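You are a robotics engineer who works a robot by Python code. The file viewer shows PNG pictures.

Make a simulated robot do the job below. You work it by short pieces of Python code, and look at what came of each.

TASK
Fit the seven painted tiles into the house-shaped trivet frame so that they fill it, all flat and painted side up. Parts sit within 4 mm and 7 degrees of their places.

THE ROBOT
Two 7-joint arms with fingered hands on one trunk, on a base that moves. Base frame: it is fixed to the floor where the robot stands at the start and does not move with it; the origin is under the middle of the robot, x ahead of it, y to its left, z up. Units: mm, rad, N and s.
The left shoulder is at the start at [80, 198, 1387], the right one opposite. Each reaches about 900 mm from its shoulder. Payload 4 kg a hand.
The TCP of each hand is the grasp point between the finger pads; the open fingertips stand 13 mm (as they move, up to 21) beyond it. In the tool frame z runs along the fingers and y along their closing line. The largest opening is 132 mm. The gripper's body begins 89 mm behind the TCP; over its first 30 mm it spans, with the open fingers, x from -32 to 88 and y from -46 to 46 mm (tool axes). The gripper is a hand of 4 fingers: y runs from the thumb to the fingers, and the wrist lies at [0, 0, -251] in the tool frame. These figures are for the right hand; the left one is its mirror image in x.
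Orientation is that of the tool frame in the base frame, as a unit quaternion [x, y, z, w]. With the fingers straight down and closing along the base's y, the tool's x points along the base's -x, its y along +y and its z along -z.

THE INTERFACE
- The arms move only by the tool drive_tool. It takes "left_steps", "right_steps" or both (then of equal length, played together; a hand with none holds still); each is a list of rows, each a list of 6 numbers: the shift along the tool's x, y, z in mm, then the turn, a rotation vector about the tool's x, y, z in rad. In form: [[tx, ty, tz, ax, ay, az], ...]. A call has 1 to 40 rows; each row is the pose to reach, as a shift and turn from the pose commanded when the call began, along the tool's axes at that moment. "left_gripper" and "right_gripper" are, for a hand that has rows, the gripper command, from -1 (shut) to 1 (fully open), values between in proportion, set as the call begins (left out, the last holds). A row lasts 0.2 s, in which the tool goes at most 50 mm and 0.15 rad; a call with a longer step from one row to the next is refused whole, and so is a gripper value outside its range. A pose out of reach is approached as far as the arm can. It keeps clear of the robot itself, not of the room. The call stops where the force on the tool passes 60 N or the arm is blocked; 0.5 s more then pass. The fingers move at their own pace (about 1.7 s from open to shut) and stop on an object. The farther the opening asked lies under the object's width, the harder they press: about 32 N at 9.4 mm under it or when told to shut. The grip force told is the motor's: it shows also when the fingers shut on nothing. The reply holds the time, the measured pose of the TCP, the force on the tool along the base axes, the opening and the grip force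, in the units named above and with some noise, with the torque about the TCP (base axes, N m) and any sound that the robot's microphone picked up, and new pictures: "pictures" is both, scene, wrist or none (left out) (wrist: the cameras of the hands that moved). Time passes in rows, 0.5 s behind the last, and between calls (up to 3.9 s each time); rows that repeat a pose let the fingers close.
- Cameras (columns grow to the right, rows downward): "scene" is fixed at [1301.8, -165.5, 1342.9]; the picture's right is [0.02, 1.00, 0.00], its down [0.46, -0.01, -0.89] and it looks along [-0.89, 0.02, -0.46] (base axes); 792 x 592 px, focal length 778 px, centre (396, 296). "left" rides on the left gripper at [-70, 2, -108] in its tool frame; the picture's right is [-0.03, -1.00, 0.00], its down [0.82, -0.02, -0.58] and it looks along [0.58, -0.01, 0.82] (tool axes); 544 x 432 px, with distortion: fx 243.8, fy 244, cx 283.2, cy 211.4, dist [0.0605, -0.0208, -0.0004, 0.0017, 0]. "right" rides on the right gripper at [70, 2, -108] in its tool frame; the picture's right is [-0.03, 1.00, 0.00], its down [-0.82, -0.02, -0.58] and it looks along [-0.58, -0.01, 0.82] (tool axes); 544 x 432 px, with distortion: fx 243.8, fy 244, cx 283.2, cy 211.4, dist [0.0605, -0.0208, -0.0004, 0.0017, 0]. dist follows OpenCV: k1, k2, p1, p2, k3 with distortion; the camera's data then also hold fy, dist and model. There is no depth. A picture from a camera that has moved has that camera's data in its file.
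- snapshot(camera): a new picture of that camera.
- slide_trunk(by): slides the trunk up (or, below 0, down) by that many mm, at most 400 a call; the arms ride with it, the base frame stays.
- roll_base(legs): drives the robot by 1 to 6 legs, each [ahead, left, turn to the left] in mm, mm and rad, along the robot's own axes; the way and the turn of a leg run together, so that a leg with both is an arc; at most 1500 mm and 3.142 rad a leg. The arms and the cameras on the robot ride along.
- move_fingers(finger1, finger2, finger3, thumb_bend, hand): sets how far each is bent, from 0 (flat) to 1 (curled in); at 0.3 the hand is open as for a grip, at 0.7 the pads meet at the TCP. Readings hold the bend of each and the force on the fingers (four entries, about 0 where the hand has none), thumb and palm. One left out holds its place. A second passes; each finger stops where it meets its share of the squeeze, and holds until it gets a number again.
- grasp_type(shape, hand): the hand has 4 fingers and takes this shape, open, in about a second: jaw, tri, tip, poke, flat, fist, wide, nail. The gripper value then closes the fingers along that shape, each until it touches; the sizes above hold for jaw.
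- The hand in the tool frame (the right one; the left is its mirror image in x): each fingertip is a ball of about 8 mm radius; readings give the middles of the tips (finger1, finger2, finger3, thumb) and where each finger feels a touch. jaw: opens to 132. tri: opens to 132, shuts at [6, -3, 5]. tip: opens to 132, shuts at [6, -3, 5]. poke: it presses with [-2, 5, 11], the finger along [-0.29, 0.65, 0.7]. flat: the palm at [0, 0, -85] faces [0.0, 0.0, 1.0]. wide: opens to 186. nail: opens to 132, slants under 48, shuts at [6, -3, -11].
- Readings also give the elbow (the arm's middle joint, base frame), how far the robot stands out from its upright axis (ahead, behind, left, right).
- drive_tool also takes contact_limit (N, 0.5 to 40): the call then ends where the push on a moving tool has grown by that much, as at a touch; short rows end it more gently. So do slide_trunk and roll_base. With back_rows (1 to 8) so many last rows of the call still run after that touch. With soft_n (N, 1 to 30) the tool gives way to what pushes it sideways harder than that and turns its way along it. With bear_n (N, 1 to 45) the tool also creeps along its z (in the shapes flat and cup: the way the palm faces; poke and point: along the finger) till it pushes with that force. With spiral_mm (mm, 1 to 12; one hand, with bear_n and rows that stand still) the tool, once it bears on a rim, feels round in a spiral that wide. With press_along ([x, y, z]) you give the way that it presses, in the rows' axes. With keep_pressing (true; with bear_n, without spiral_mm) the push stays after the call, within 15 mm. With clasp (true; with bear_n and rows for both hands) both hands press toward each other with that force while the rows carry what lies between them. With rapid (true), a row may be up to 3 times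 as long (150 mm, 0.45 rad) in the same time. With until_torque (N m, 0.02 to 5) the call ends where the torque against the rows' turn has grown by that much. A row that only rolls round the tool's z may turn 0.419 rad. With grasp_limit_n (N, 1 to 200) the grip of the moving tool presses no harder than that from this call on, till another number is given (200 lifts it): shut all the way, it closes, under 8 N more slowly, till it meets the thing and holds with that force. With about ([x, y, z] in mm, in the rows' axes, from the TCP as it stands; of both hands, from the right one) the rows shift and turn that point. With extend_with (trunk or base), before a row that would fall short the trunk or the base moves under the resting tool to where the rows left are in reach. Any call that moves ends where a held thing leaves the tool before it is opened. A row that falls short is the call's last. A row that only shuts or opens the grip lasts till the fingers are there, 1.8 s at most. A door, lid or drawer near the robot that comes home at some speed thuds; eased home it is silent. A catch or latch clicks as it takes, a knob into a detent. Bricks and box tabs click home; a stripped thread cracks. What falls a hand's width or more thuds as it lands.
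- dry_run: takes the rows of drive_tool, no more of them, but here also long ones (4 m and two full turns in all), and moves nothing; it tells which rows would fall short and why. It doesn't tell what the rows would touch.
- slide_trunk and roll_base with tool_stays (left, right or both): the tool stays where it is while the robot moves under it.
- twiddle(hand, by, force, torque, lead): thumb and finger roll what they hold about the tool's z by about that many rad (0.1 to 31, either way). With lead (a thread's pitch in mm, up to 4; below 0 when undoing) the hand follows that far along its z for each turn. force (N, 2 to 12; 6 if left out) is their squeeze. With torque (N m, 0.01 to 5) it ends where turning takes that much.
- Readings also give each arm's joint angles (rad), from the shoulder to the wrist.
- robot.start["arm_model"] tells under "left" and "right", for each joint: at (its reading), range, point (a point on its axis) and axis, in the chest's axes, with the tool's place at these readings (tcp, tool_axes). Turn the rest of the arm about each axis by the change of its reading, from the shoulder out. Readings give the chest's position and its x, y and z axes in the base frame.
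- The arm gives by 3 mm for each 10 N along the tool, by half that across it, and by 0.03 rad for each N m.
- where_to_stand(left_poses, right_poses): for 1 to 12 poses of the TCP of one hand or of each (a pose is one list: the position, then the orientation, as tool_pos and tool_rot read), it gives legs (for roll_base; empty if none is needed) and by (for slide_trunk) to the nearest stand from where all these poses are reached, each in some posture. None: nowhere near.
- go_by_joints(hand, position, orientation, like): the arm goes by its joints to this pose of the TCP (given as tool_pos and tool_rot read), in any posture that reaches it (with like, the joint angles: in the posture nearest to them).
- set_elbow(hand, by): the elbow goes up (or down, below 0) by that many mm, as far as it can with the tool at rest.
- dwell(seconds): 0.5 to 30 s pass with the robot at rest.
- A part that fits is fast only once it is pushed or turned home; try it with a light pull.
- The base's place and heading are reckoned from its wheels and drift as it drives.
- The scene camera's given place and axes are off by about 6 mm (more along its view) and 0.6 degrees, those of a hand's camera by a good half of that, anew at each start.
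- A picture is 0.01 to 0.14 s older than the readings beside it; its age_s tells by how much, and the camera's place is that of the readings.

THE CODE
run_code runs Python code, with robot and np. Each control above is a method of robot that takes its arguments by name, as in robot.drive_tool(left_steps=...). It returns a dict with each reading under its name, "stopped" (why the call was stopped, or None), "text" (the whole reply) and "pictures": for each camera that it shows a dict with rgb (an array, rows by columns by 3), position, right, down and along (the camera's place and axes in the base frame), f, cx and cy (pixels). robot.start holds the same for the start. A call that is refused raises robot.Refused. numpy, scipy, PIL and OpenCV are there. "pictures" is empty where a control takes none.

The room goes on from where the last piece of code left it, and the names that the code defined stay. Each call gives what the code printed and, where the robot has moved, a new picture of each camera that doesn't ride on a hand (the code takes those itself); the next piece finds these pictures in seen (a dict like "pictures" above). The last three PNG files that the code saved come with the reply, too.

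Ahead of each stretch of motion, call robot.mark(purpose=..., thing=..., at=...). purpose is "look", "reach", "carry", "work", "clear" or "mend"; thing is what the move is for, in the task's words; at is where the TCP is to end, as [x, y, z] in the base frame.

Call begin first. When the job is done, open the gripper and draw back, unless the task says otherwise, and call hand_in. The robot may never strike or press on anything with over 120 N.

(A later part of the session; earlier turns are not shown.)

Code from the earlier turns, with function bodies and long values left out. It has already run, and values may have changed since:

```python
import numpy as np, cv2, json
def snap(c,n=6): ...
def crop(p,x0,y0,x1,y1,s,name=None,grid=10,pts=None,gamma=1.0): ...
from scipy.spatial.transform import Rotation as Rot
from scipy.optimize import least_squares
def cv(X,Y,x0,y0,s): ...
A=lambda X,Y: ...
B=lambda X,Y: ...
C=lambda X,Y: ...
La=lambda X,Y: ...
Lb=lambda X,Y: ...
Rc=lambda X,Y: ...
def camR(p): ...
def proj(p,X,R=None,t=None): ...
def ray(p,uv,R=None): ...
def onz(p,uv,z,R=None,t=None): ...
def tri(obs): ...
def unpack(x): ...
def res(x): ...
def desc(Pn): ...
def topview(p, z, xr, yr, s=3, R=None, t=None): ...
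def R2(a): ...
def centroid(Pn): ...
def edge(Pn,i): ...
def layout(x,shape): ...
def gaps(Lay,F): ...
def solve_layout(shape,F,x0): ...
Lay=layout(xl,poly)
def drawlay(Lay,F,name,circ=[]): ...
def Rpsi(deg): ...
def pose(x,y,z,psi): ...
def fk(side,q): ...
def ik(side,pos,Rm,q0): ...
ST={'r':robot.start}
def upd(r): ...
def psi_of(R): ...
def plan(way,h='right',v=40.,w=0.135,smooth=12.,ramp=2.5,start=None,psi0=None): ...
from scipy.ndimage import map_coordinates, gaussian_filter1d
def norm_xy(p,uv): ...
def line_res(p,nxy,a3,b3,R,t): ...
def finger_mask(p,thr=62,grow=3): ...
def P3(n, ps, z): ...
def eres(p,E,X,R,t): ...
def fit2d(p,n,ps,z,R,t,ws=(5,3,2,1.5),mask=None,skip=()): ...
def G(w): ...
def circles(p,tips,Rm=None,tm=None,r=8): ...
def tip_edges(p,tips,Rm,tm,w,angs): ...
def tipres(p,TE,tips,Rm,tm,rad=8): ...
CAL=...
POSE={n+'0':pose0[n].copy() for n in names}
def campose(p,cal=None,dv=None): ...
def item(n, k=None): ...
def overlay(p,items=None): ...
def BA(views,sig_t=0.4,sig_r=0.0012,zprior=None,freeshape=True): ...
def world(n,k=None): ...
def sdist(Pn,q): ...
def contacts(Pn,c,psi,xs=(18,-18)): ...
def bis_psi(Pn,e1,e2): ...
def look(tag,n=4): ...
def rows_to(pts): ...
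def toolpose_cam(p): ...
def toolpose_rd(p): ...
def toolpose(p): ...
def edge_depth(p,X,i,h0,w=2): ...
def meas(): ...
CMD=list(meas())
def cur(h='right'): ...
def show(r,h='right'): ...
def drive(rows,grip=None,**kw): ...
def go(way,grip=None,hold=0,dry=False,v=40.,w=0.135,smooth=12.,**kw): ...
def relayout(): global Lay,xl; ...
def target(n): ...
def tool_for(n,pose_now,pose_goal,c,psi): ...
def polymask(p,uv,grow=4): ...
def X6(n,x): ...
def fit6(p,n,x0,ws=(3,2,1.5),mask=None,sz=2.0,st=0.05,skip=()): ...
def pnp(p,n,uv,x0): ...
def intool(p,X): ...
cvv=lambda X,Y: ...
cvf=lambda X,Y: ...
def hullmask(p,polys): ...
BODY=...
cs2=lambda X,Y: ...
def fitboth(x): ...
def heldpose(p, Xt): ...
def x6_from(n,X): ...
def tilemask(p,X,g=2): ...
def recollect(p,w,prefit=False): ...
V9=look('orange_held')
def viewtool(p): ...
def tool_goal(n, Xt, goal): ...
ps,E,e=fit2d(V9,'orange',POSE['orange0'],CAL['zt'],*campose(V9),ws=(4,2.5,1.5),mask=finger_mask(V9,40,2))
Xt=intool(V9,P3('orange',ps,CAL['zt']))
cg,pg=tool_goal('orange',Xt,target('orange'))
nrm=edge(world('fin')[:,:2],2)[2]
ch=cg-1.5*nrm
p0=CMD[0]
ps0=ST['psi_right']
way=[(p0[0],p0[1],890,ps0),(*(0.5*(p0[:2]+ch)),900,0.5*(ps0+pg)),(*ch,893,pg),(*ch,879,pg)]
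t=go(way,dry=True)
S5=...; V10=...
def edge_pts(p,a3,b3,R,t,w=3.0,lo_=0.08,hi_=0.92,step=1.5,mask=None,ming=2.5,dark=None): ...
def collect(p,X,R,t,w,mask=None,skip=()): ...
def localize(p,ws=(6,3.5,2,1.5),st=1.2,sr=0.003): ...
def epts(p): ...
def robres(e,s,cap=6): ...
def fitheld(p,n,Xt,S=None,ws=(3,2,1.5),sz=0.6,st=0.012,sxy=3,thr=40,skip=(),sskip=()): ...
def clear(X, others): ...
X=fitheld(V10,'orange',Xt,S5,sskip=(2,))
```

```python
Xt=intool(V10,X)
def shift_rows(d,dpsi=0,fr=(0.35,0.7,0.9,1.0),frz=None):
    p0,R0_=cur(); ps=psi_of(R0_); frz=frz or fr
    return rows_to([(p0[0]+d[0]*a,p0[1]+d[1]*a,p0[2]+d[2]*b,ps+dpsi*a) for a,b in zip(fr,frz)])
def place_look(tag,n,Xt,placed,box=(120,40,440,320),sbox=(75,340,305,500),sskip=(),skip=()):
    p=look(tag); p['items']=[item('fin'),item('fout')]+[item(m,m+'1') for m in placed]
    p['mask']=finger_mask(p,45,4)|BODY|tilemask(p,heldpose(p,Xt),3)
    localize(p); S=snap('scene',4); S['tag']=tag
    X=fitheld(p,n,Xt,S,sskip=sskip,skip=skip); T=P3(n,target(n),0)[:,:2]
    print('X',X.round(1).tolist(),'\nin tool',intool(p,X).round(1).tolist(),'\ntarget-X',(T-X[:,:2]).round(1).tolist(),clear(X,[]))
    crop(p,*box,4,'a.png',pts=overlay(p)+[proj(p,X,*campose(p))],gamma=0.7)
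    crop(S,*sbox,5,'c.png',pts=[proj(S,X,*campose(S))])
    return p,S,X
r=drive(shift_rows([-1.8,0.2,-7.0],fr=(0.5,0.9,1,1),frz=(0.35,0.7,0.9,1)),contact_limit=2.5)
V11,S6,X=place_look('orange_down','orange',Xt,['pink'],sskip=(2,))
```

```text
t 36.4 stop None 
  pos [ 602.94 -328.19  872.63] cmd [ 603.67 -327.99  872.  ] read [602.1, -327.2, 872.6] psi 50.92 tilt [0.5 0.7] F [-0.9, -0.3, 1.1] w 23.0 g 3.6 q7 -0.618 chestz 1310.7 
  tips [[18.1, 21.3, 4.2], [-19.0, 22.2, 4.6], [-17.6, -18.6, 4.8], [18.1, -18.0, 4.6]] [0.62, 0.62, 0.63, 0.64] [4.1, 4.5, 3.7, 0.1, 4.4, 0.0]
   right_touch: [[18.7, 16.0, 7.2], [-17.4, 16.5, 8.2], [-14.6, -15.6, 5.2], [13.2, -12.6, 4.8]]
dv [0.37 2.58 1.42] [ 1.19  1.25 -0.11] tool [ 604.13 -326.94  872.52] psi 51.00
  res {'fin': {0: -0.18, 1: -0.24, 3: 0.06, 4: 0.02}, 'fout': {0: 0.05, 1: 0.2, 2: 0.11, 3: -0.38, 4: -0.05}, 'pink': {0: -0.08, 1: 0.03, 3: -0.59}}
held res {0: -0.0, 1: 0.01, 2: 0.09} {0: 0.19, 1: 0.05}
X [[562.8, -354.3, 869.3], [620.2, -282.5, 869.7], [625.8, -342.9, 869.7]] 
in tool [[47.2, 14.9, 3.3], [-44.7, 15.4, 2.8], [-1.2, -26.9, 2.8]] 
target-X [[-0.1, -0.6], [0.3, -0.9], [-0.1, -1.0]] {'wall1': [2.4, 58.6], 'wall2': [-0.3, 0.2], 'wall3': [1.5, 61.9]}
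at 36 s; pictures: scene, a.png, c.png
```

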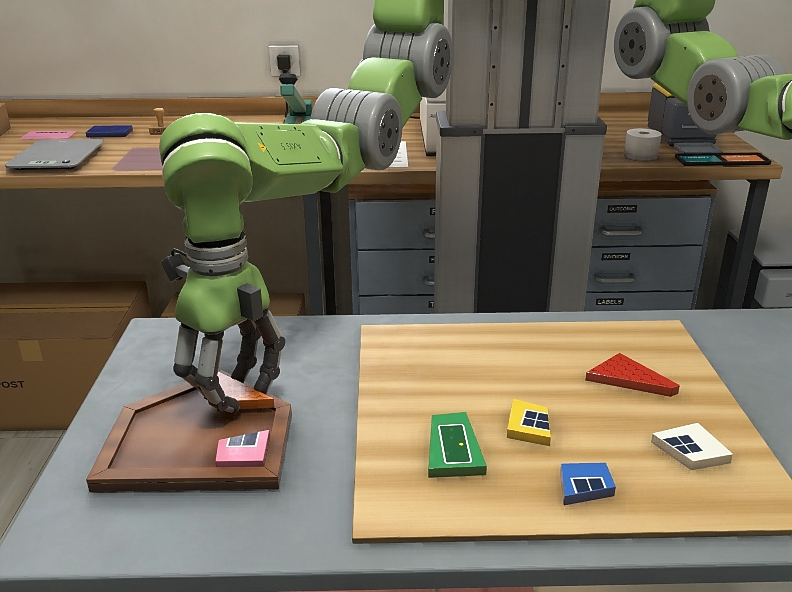

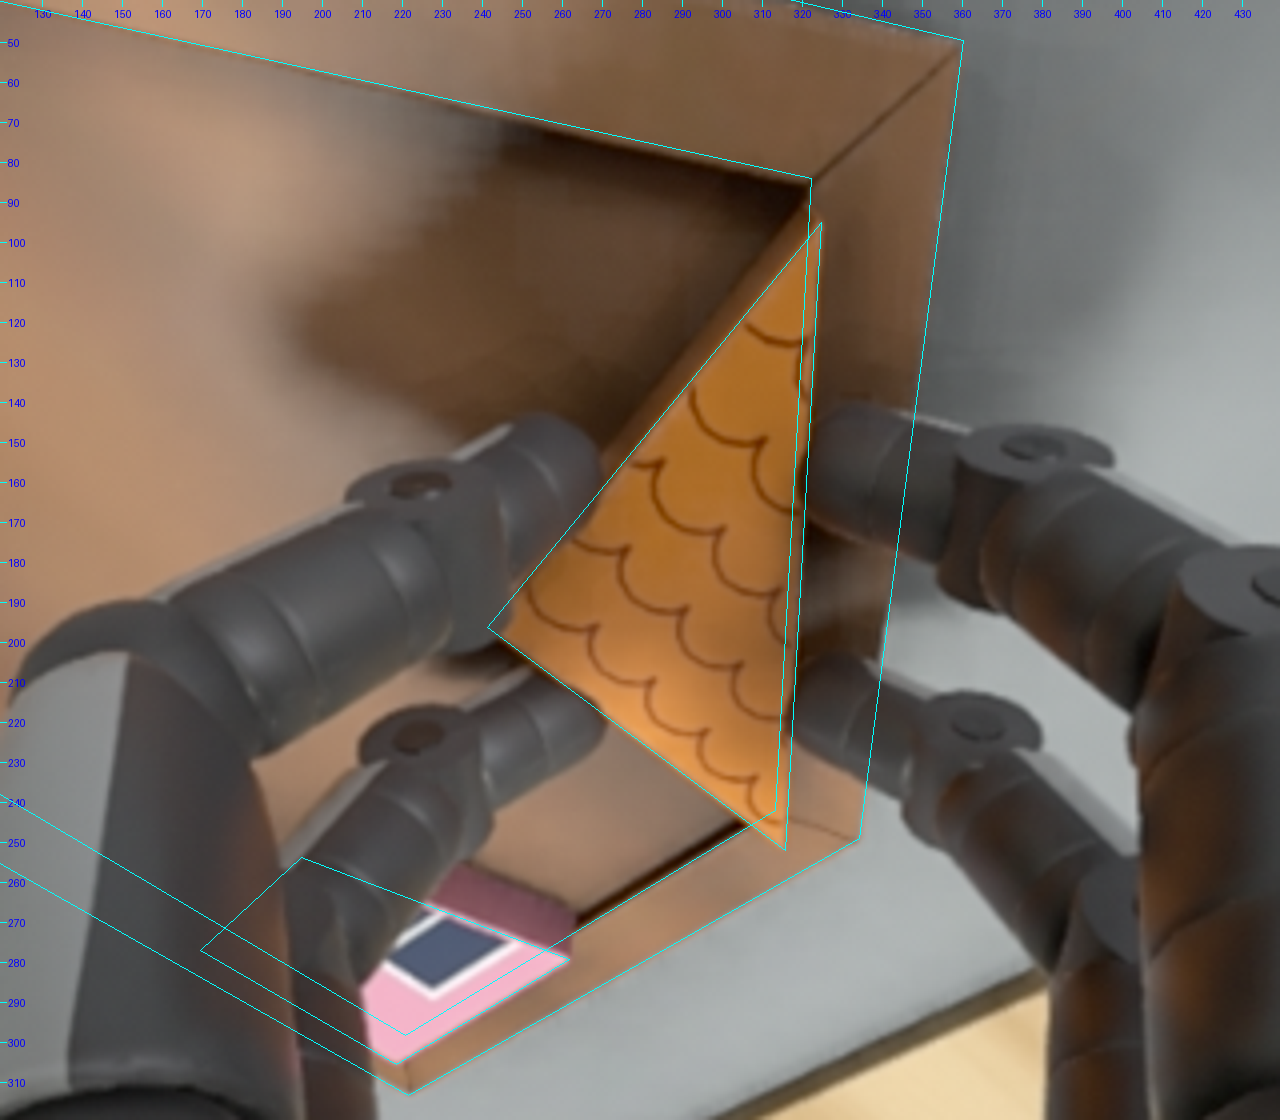

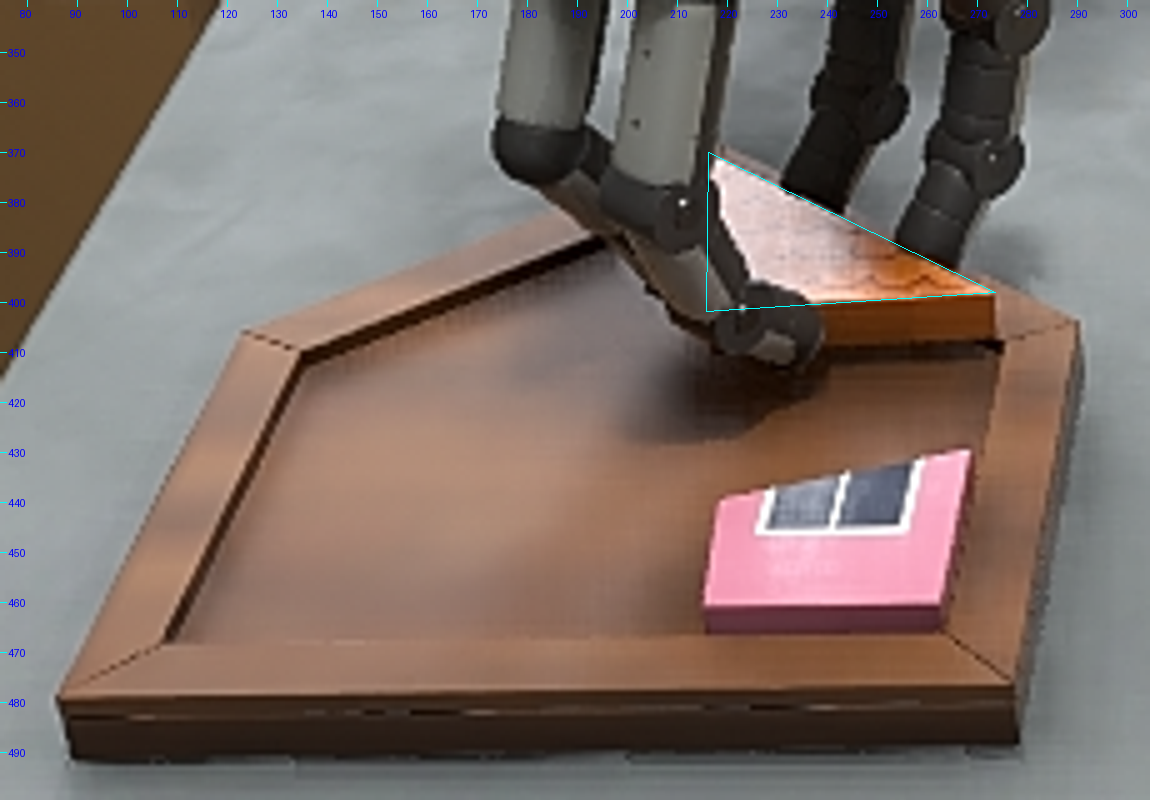

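```python
Xt=intool(V11,X)
r=drive(shift_rows([0.9,-0.8,0.2],fr=(1.0,)))
V12,S7,X=place_look('orange_down2','orange',Xt,['pink'],sskip=(2,))
```

```text
t 37.0 stop None 
  pos [ 604.03 -330.12  872.44] cmd [ 604.57 -328.79  872.2 ] read [604.2, -330.0, 872.4] psi 50.91 tilt [-0.6  1. ] F [-0.6, 1.1, 0.8] w 23.0 g 4.2 q7 -0.618 chestz 1310.6 
  tips [[18.1, 21.3, 4.2], [-17.7, 21.1, 5.1], [-17.6, -18.6, 4.8], [18.1, -18.0, 4.6]] [0.62, 0.62, 0.63, 0.64] [3.8, 4.1, 3.8, 0.0, 4.3, 0.1]
   right_touch: [[17.0, 15.8, 6.7], [-17.9, 16.8, 7.1], [-13.7, -15.4, 4.5], [13.5, -13.2, 5.5]]
dv [-0.08  2.99  1.34] [1.01 2.11 0.3 ] tool [ 605.04 -328.    872.74] psi 50.98
  res {'fin': {0: -0.22, 1: -0.23, 3: 0.02, 4: -0.02}, 'fout': {0: 0.07, 1: 0.4, 2: 0.15, 3: -0.38, 4: -0.02}, 'pink': {0: -0.07, 1: 0.02, 3: -0.52}}
held res {0: -0.0, 1: 0.01, 2: 0.07} {0: -0.01, 1: 0.06}
X [[563.7, -355.3, 869.5], [621.2, -283.6, 869.8], [626.7, -344.0, 869.9]] 
in tool [[47.2, 14.9, 3.4], [-44.7, 15.4, 2.9], [-1.2, -26.9, 2.7]] 
target-X [[-1.0, 0.4], [-0.7, 0.2], [-1.0, 0.1]] {'wall1': [2.4, 58.6], 'wall2': [1.2, 1.5], 'wall3': [2.6, 63.0]}
at 37 s; pictures: scene, a.png, c.png
```

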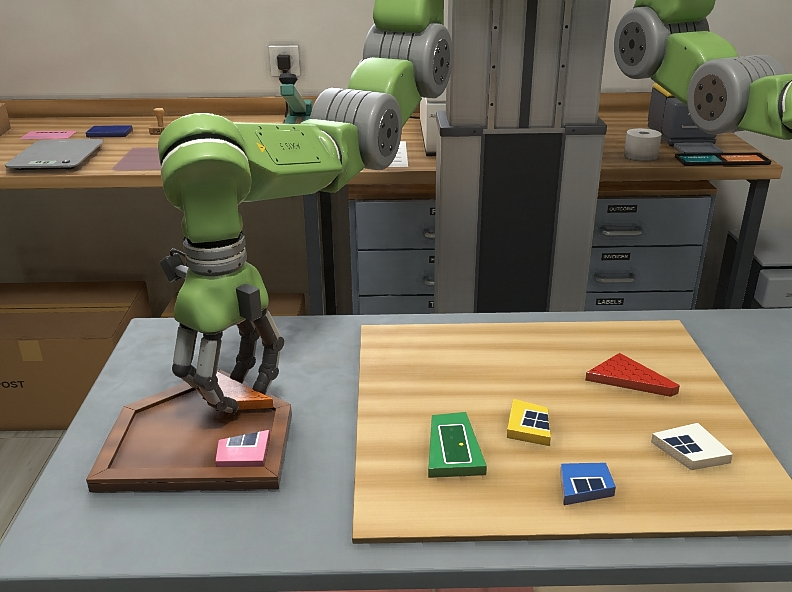

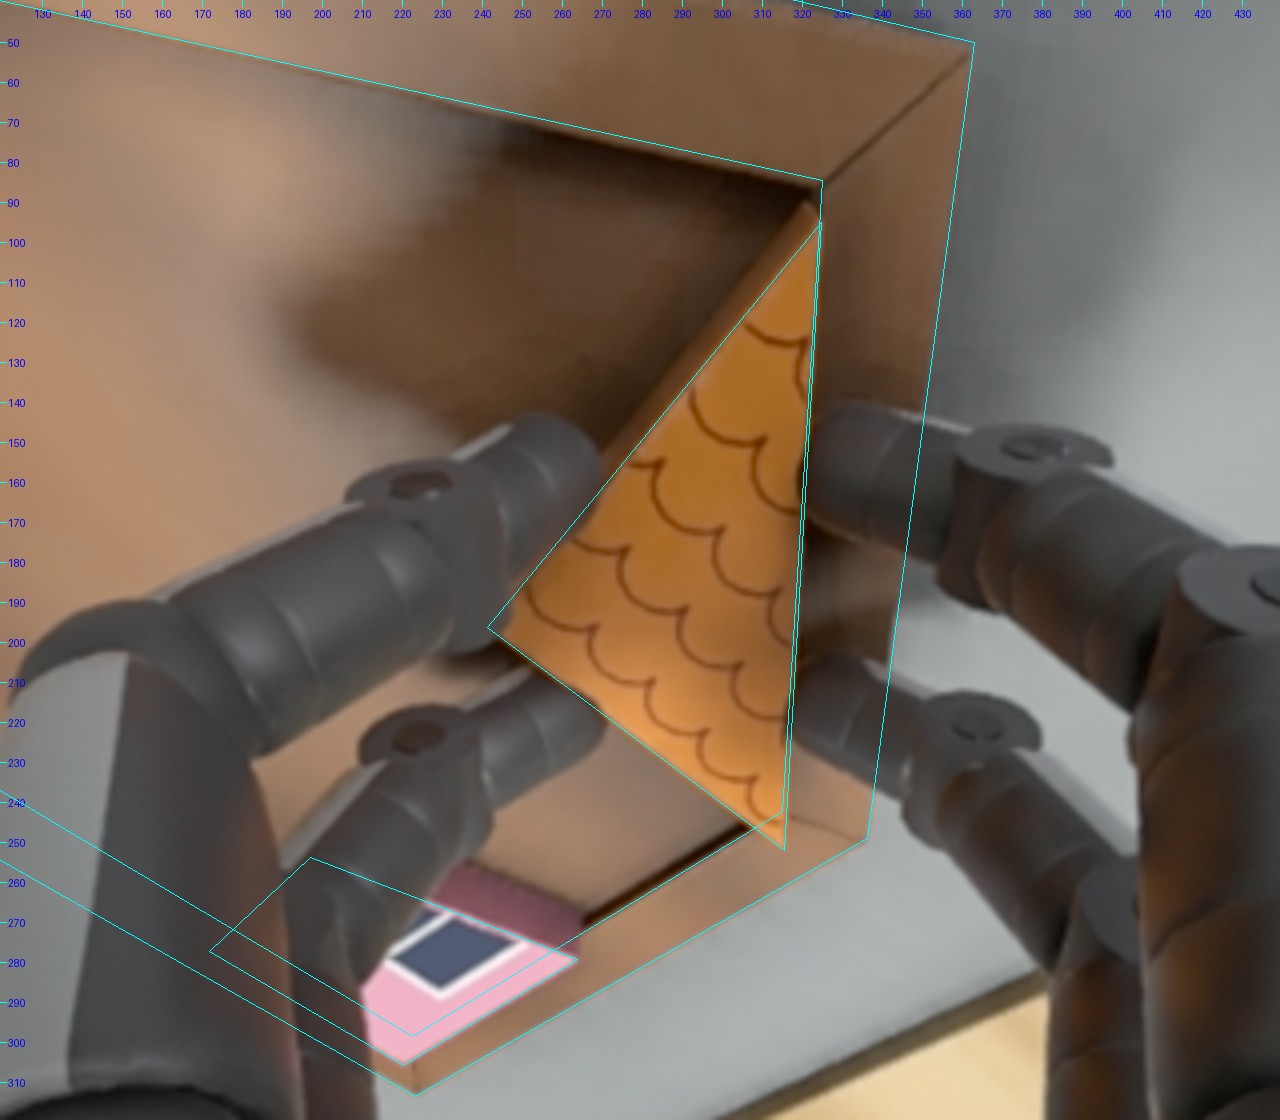

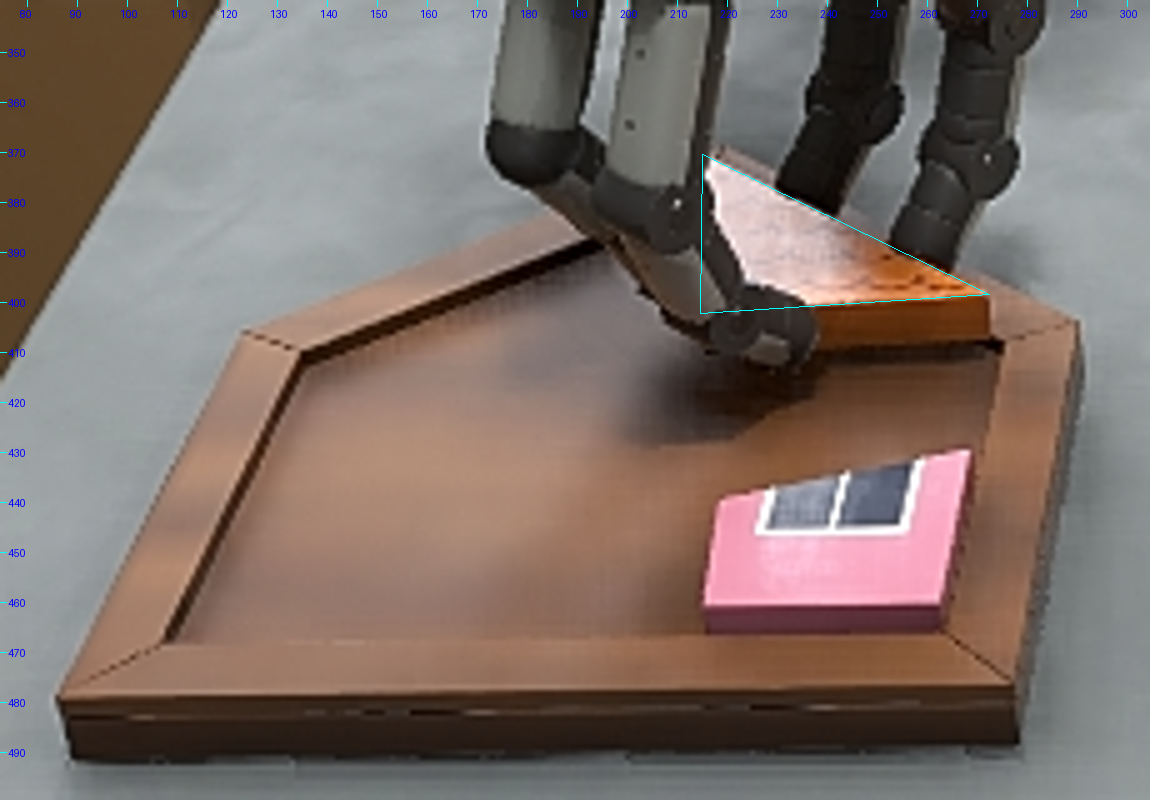

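```python
robot.mark(purpose='clear',thing='orange roof tile',at=list(CMD[0]))
r=drive([[0,0,-0.5,0,0,0]]*2,grip=G(40))
def after(tag,n,X,placed,box=(120,40,440,320),sbox=(75,340,305,500),thr=40):
    x=x6_from(n,X); POSE[n+'1']=x[:3].copy()
    p=look(tag); p['items']=[item('fin'),item('fout')]+[item(m,m+'1') for m in placed]
    p['mask']=finger_mask(p,45,4)|BODY|tilemask(p,world(n,n+'1'),4); localize(p)
    ps,E,e=fit2d(p,n,POSE[n+'1'],CAL['zp'],*campose(p),ws=(4,2.5,1.5),mask=finger_mask(p,thr,2)); POSE[n+'1']=ps
    p['mask']=finger_mask(p,thr,3)|BODY; p['items'].append(item(n,n+'1'))
    Xn=world(n,n+'1'); print('err',e,'X',Xn.round(1).tolist(),'\ntarget-X',(P3(n,target(n),0)-Xn)[:,:2].round(1).tolist(),clear(Xn,[]))
    S=snap('scene',4); S['items']=p['items']
    crop(p,*box,4,'a.png',pts=overlay(p),gamma=0.7); crop(S,*sbox,5,'c.png',pts=overlay(S)[-1:])
    return p,S
V13,S8=after('orange_rel','orange',X,['pink'])
```

```text
t 38.3 stop None 
  pos [ 604.01 -330.1   872.74] cmd [ 604.57 -328.79  872.7 ] read [604.2, -330.0, 872.7] psi 50.91 tilt [ 0.1 -0.3] F [-0.3, 0.3, 0.5] w 39.2 g 0.2 q7 -0.618 chestz 1310.7 
  tips [[17.4, 29.3, 6.4], [-18.3, 28.4, 5.4], [-17.9, -27.5, 6.4], [19.1, -28.0, 6.0]] [0.57, 0.57, 0.58, 0.58] [0.2, 0.1, 0.0, 0.0, 0.1, 0.0]
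dv [0.83 2.02 1.51] [0.96 1.97 0.08] tool [ 604.97 -328.13  872.82] psi 51.00
  res {'fin': {0: -0.29, 1: -0.25, 3: 0.09, 4: 0.04}, 'fout': {0: 0.09, 1: 0.25, 2: 0.03, 3: -0.34, 4: -0.06}, 'pink': {0: -0.09, 1: 0.01, 3: -0.69}}
err 0.14837183776819063 X [[564.3, -356.7, 865.0], [620.6, -284.1, 865.0], [627.1, -344.4, 865.0]] 
target-X [[-1.6, 1.8], [-0.1, 0.7], [-1.4, 0.5]] {'wall1': [2.0, 58.6], 'wall2': [1.0, 2.8], 'wall3': [3.1, 63.4]}
at 38 s; pictures: scene, a.png, c.png
```

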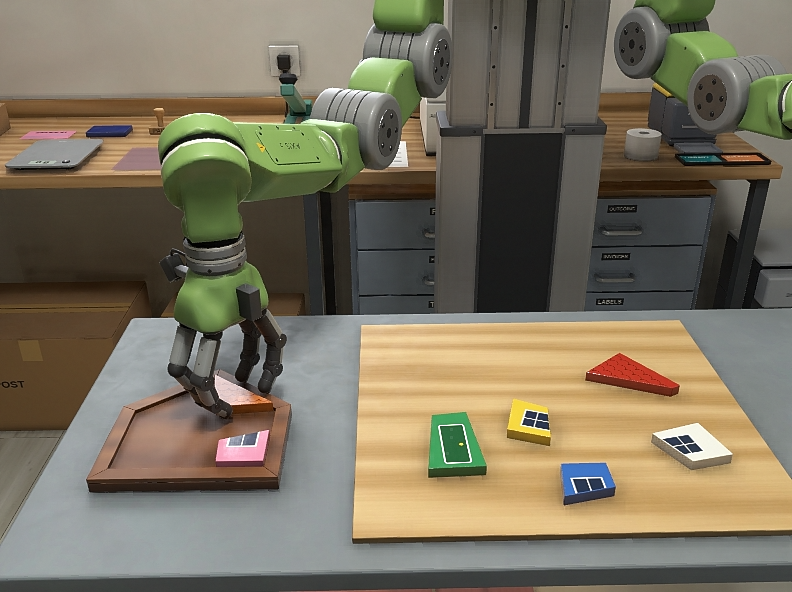

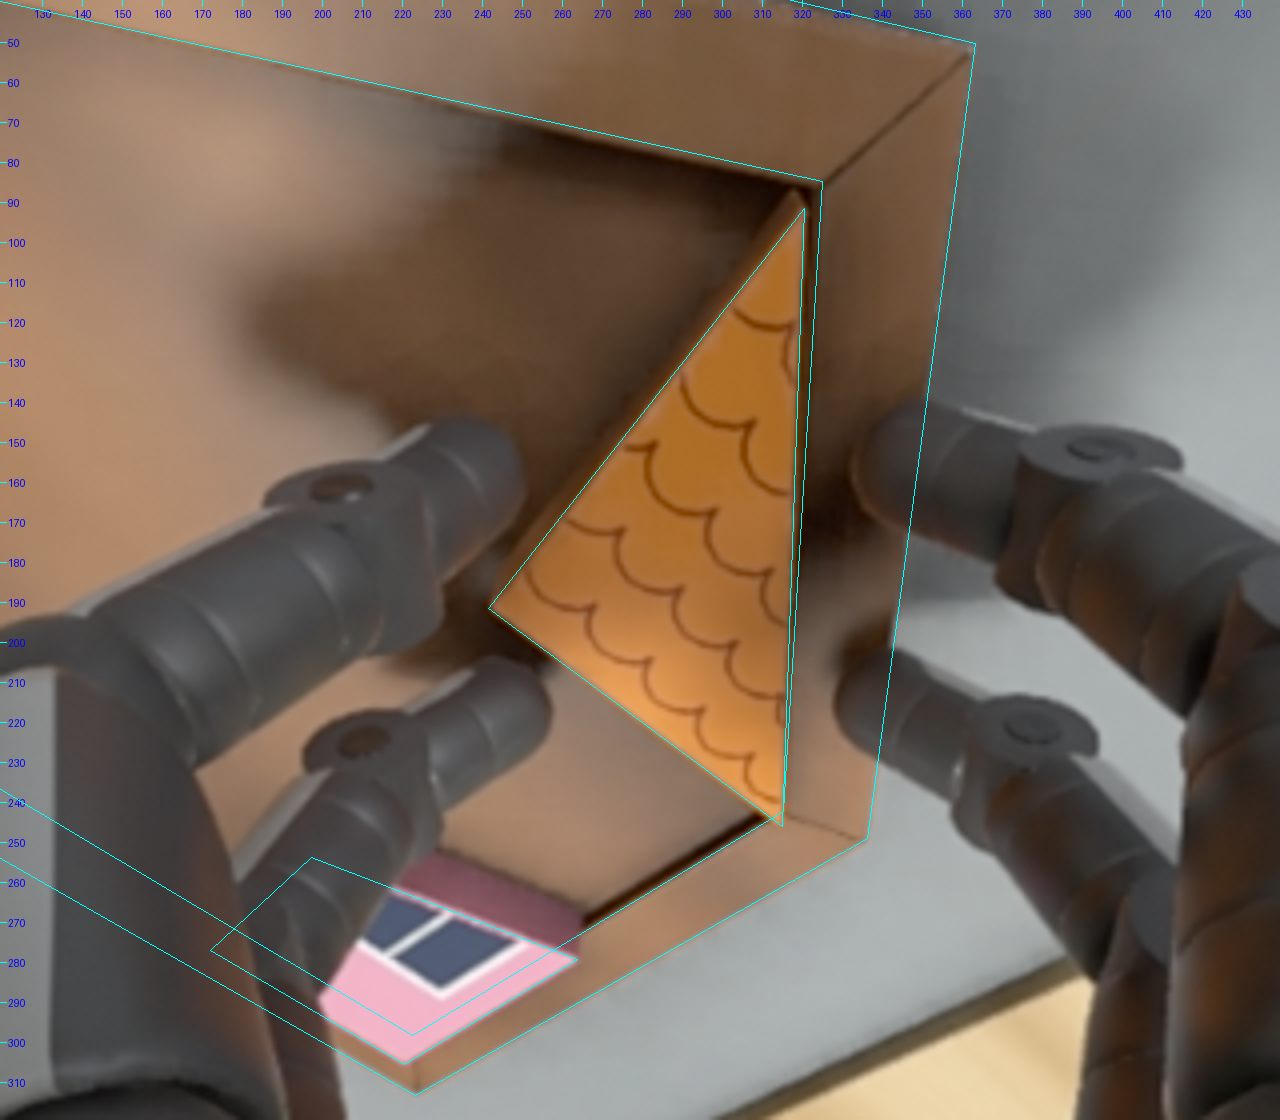

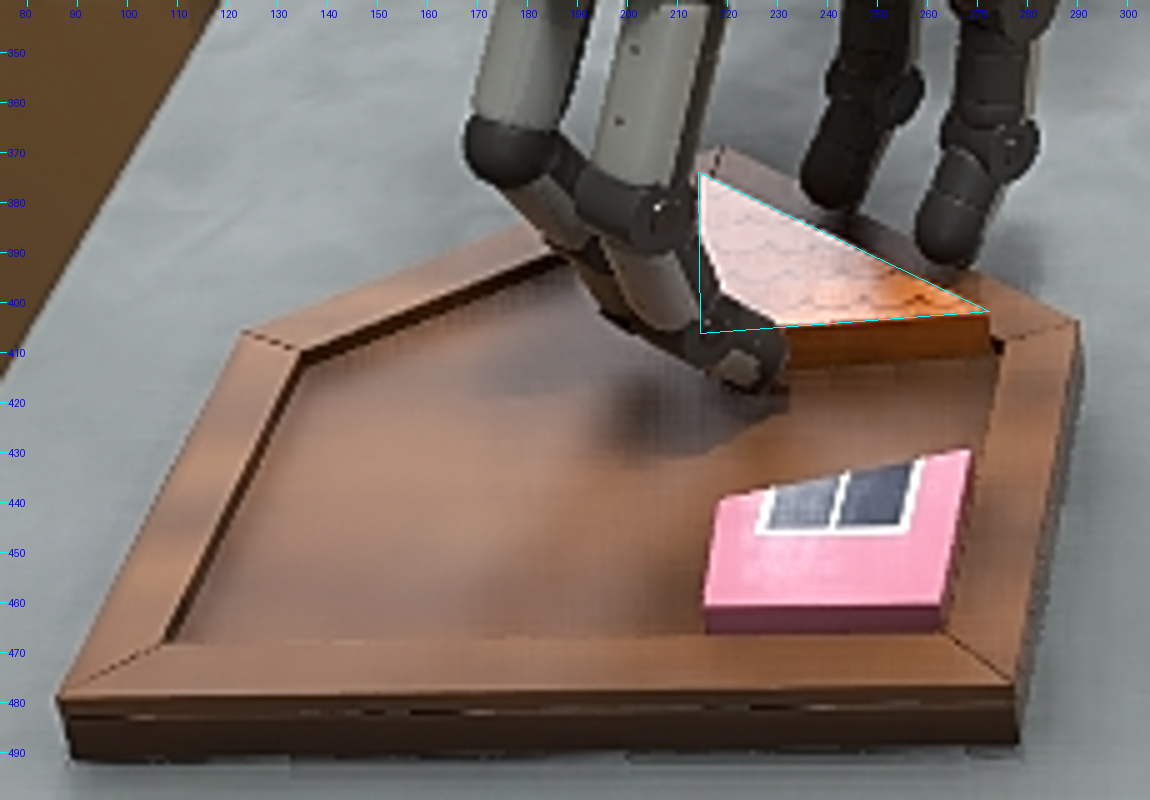

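```python
F=world('fin')[:,:2]; a,b,nn=edge(F,2); d=(b-a)/np.linalg.norm(b-a)
Tg=P3('orange',target('orange'),CAL['zp']); Tg[:,:2]+=0.2*nn+0.4*d
Tt=intool(V13,Tg); Nt=intool(V13,world('orange','orange1')); print(Tt,Nt)
tips=np.array([[18.3,-27.8],[-18,-27.8]]); h=Tt[:,2].mean()-5.3; re=np.sqrt(8.2**2-h*h); print(h,re)
dd=least_squares(lambda x:[sdist(Tt[:,:2],q+x)[0]-(re-0.2) for q in tips],[0,6]).x
print(dd,[sdist(Nt[:,:2],q)[0]-re for q in tips])
robot.mark(purpose='work',thing='orange roof tile',at=list(CMD[0]+CMD[1].apply([*dd,0])))
r=drive([[dd[0]*min(1,1.6*f),dd[1]*f,0,0,0,0] for f in (0.3,0.55,0.75,0.9,1.0)],contact_limit=2.5)
V14,S9=after('orange_push','orange',Tg,['pink'])
```

```text
[[ 46.99  16.23   7.85]
 [-44.9   16.25   7.78]
 [ -1.25 -25.82   7.73]] [[ 47.8   13.64   7.85]
 [-44.07  15.53   7.77]
 [ -1.29 -27.42   7.73]]
2.485840583754797 7.814128012270954
[-0.75  8.27] [np.float64(5.048099321322221), np.float64(4.290445764897553)]
t 39.7 stop None 
  pos [ 597.52 -324.05  872.08] cmd [ 598.62 -322.99  872.7 ] read [596.3, -323.3, 872.6] psi 50.87 tilt [ 1.2 -0.5] F [0.6, -0.6, 0.1] w 39.0 g 0.0 q7 -0.62 chestz 1310.7 
  tips [[18.1, 28.4, 4.4], [-18.3, 28.4, 5.4], [-17.9, -27.5, 6.4], [19.1, -28.0, 6.0]] [0.58, 0.57, 0.58, 0.58] [0.0, 0.1, 0.2, 0.0, 0.2, 0.1]
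   right_touch: [-, -, -, [14.1, -22.3, 6.9]]
dv [-0.09  3.64  1.67] [1.49 1.84 0.25] tool [ 599.02 -322.21  872.33] psi 50.97
  res {'fin': {0: -0.12, 1: -0.11, 3: 0.07, 4: -0.01}, 'fout': {0: 0.03, 1: 0.17, 2: 0.08, 3: -0.36, 4: -0.04}, 'pink': {0: -0.05, 1: -0.03, 3: -0.62}}
err 0.16559187768167222 X [[563.2, -355.4, 865.0], [620.3, -283.3, 865.0], [626.1, -343.7, 865.0]] 
target-X [[-0.5, 0.5], [0.2, -0.1], [-0.4, -0.2]] {'wall1': [2.0, 58.3], 'wall2': [0.2, 1.2], 'wall3': [2.4, 62.7]}
at 40 s; pictures: scene, a.png, c.png
```

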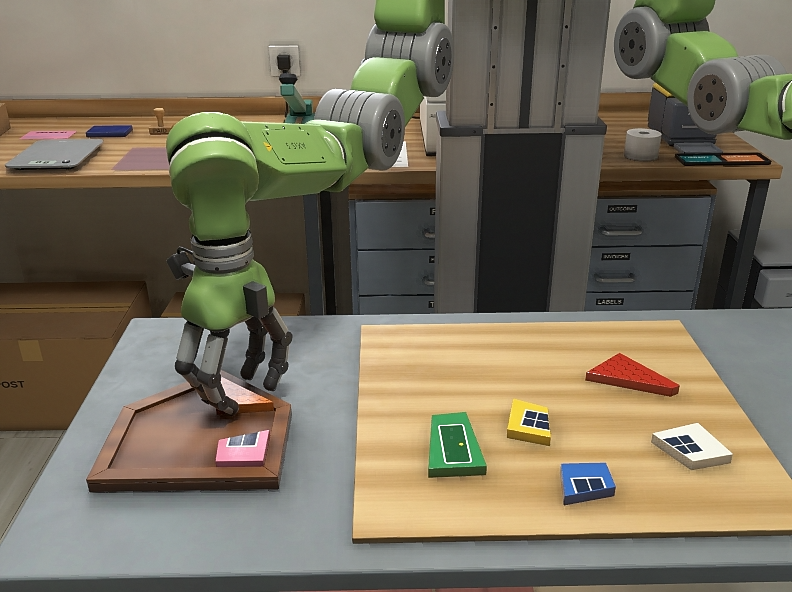

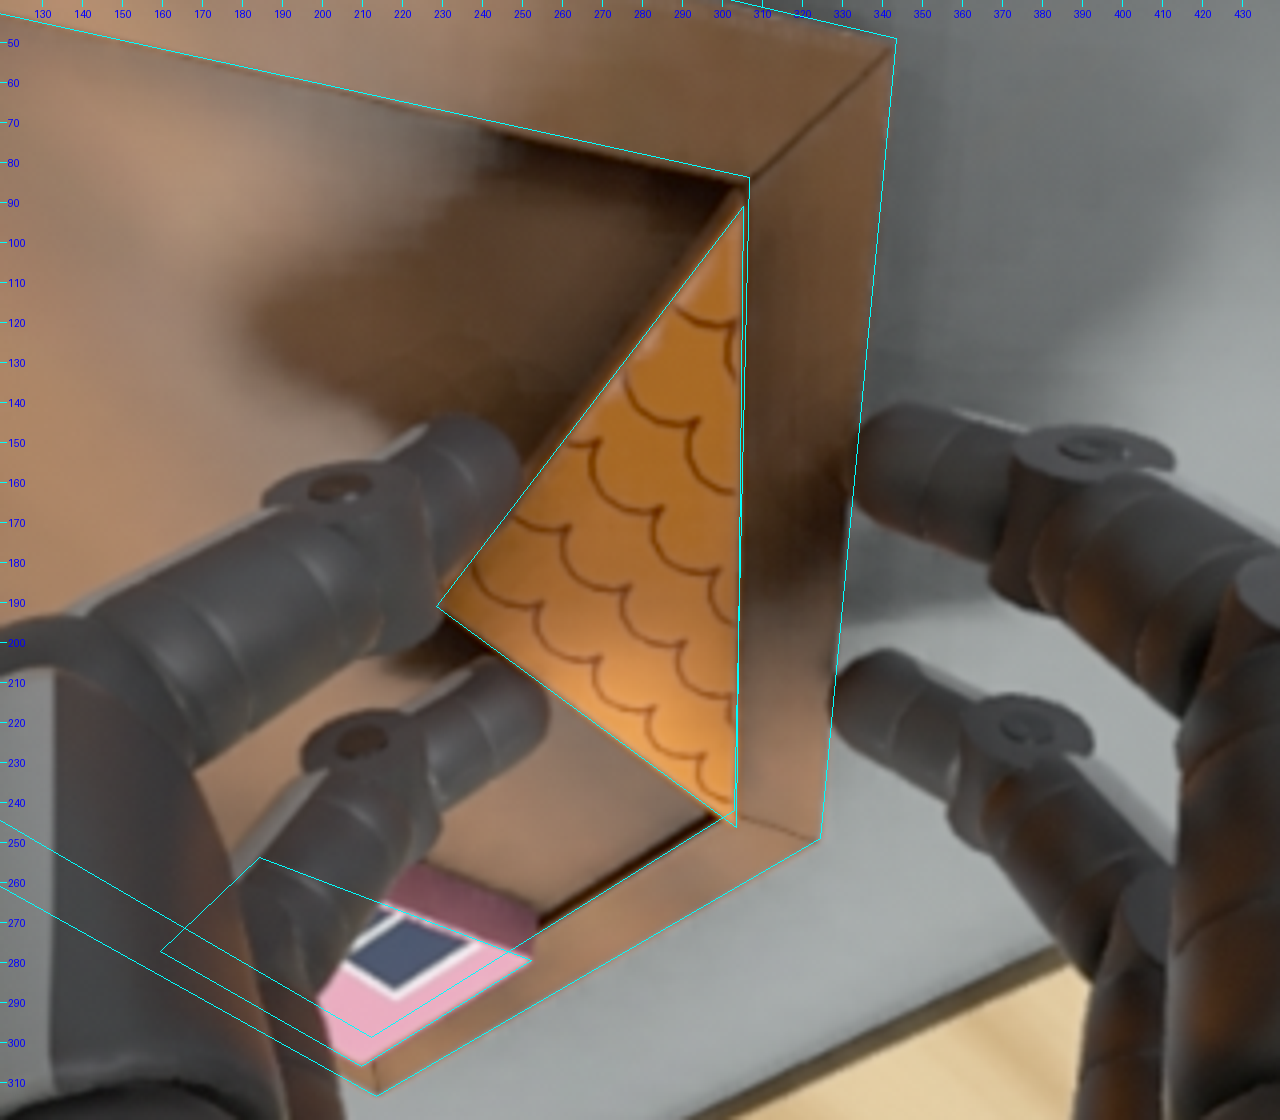

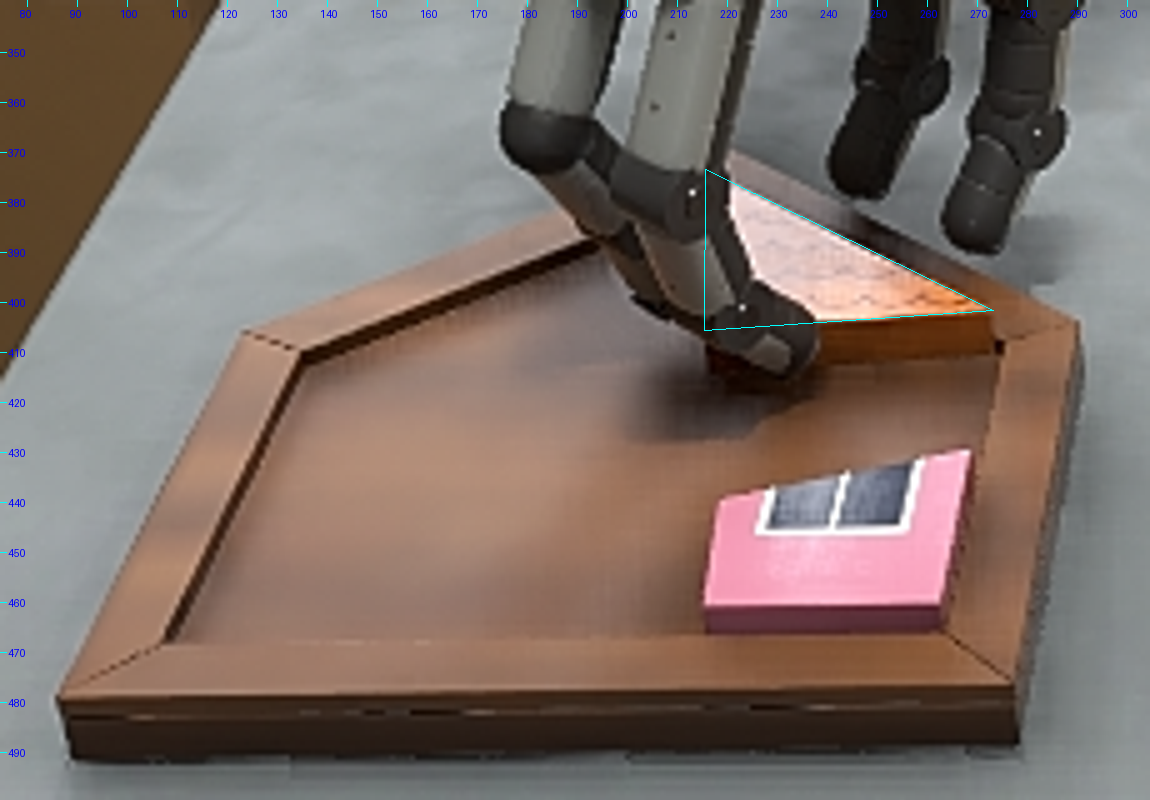

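```python
W=world('red')[:,:2]; psi=bis_psi(W,1,3); psi=(psi+38)%180-38; c=centroid(W); M=Rpsi(psi).as_matrix()[:2,:2]
for it in range(2):
    cs_=contacts(W,c,psi); c=c+M@[0,np.mean([a_[1] for a_ in cs_])]
print(psi,c,centroid(W),contacts(W,c,psi))
p0=CMD[0]; ps0=ST['psi_right']
way=[(p0[0],p0[1],897,ps0),(*(0.5*(p0[:2]+c)),912,0.5*(ps0+psi)),(*c,897,psi),(*c,866.5,psi)]
t=go(way,dry=True)
if 'every row' in t:
    robot.mark(purpose='reach',thing='red roof tile',at=[*c,864])
    r=go(way,grip=G(72))
    V15=look('red_low'); V15['items']=[item('red')]
    crop(V15,130,40,460,330,3,'a.png',pts=overlay(V15),gamma=0.8)
    S10=snap('scene',6); S10['items']=[item('fin'),item('fout'),item('pink','pink1'),item('orange','orange1')]
    crop(S10,75,355,305,505,5,'c.png',pts=overlay(S10))
```

```text
51.59018066047 [561.31 117.66] [562.4  116.79] [(18, np.float64(35.9), 'edge', 1, np.float64(6.1), np.float64(79.6)), (18, np.float64(-35.9), 'edge', 3, np.float64(74.2), np.float64(20.0)), (-18, np.float64(24.7), 'edge', 1, np.float64(43.8), np.float64(41.9)), (-18, np.float64(-24.7), 'edge', 3, np.float64(36.5), np.float64(57.7))]
15 every row is in reach
t 43.7 stop None 
  pos [561.65 115.1  866.02] cmd [561.31 117.66 866.5 ] read [561.2, 114.5, 866.0] psi 51.45 tilt [2.  1.3] F [0.0, 0.3, 0.4] w 72.1 g 0.0 q7 0.288 chestz 1309.4 
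  tips [[18.1, 44.0, 4.6], [-18.7, 43.9, 6.0], [-18.4, -44.9, 5.5], [18.6, -43.0, 4.7]] [0.48, 0.48, 0.48, 0.48] [0.0, 0.0, 0.0, 0.1, 0.0, 0.0]
at 44 s; pictures: scene, a.png, c.png
```

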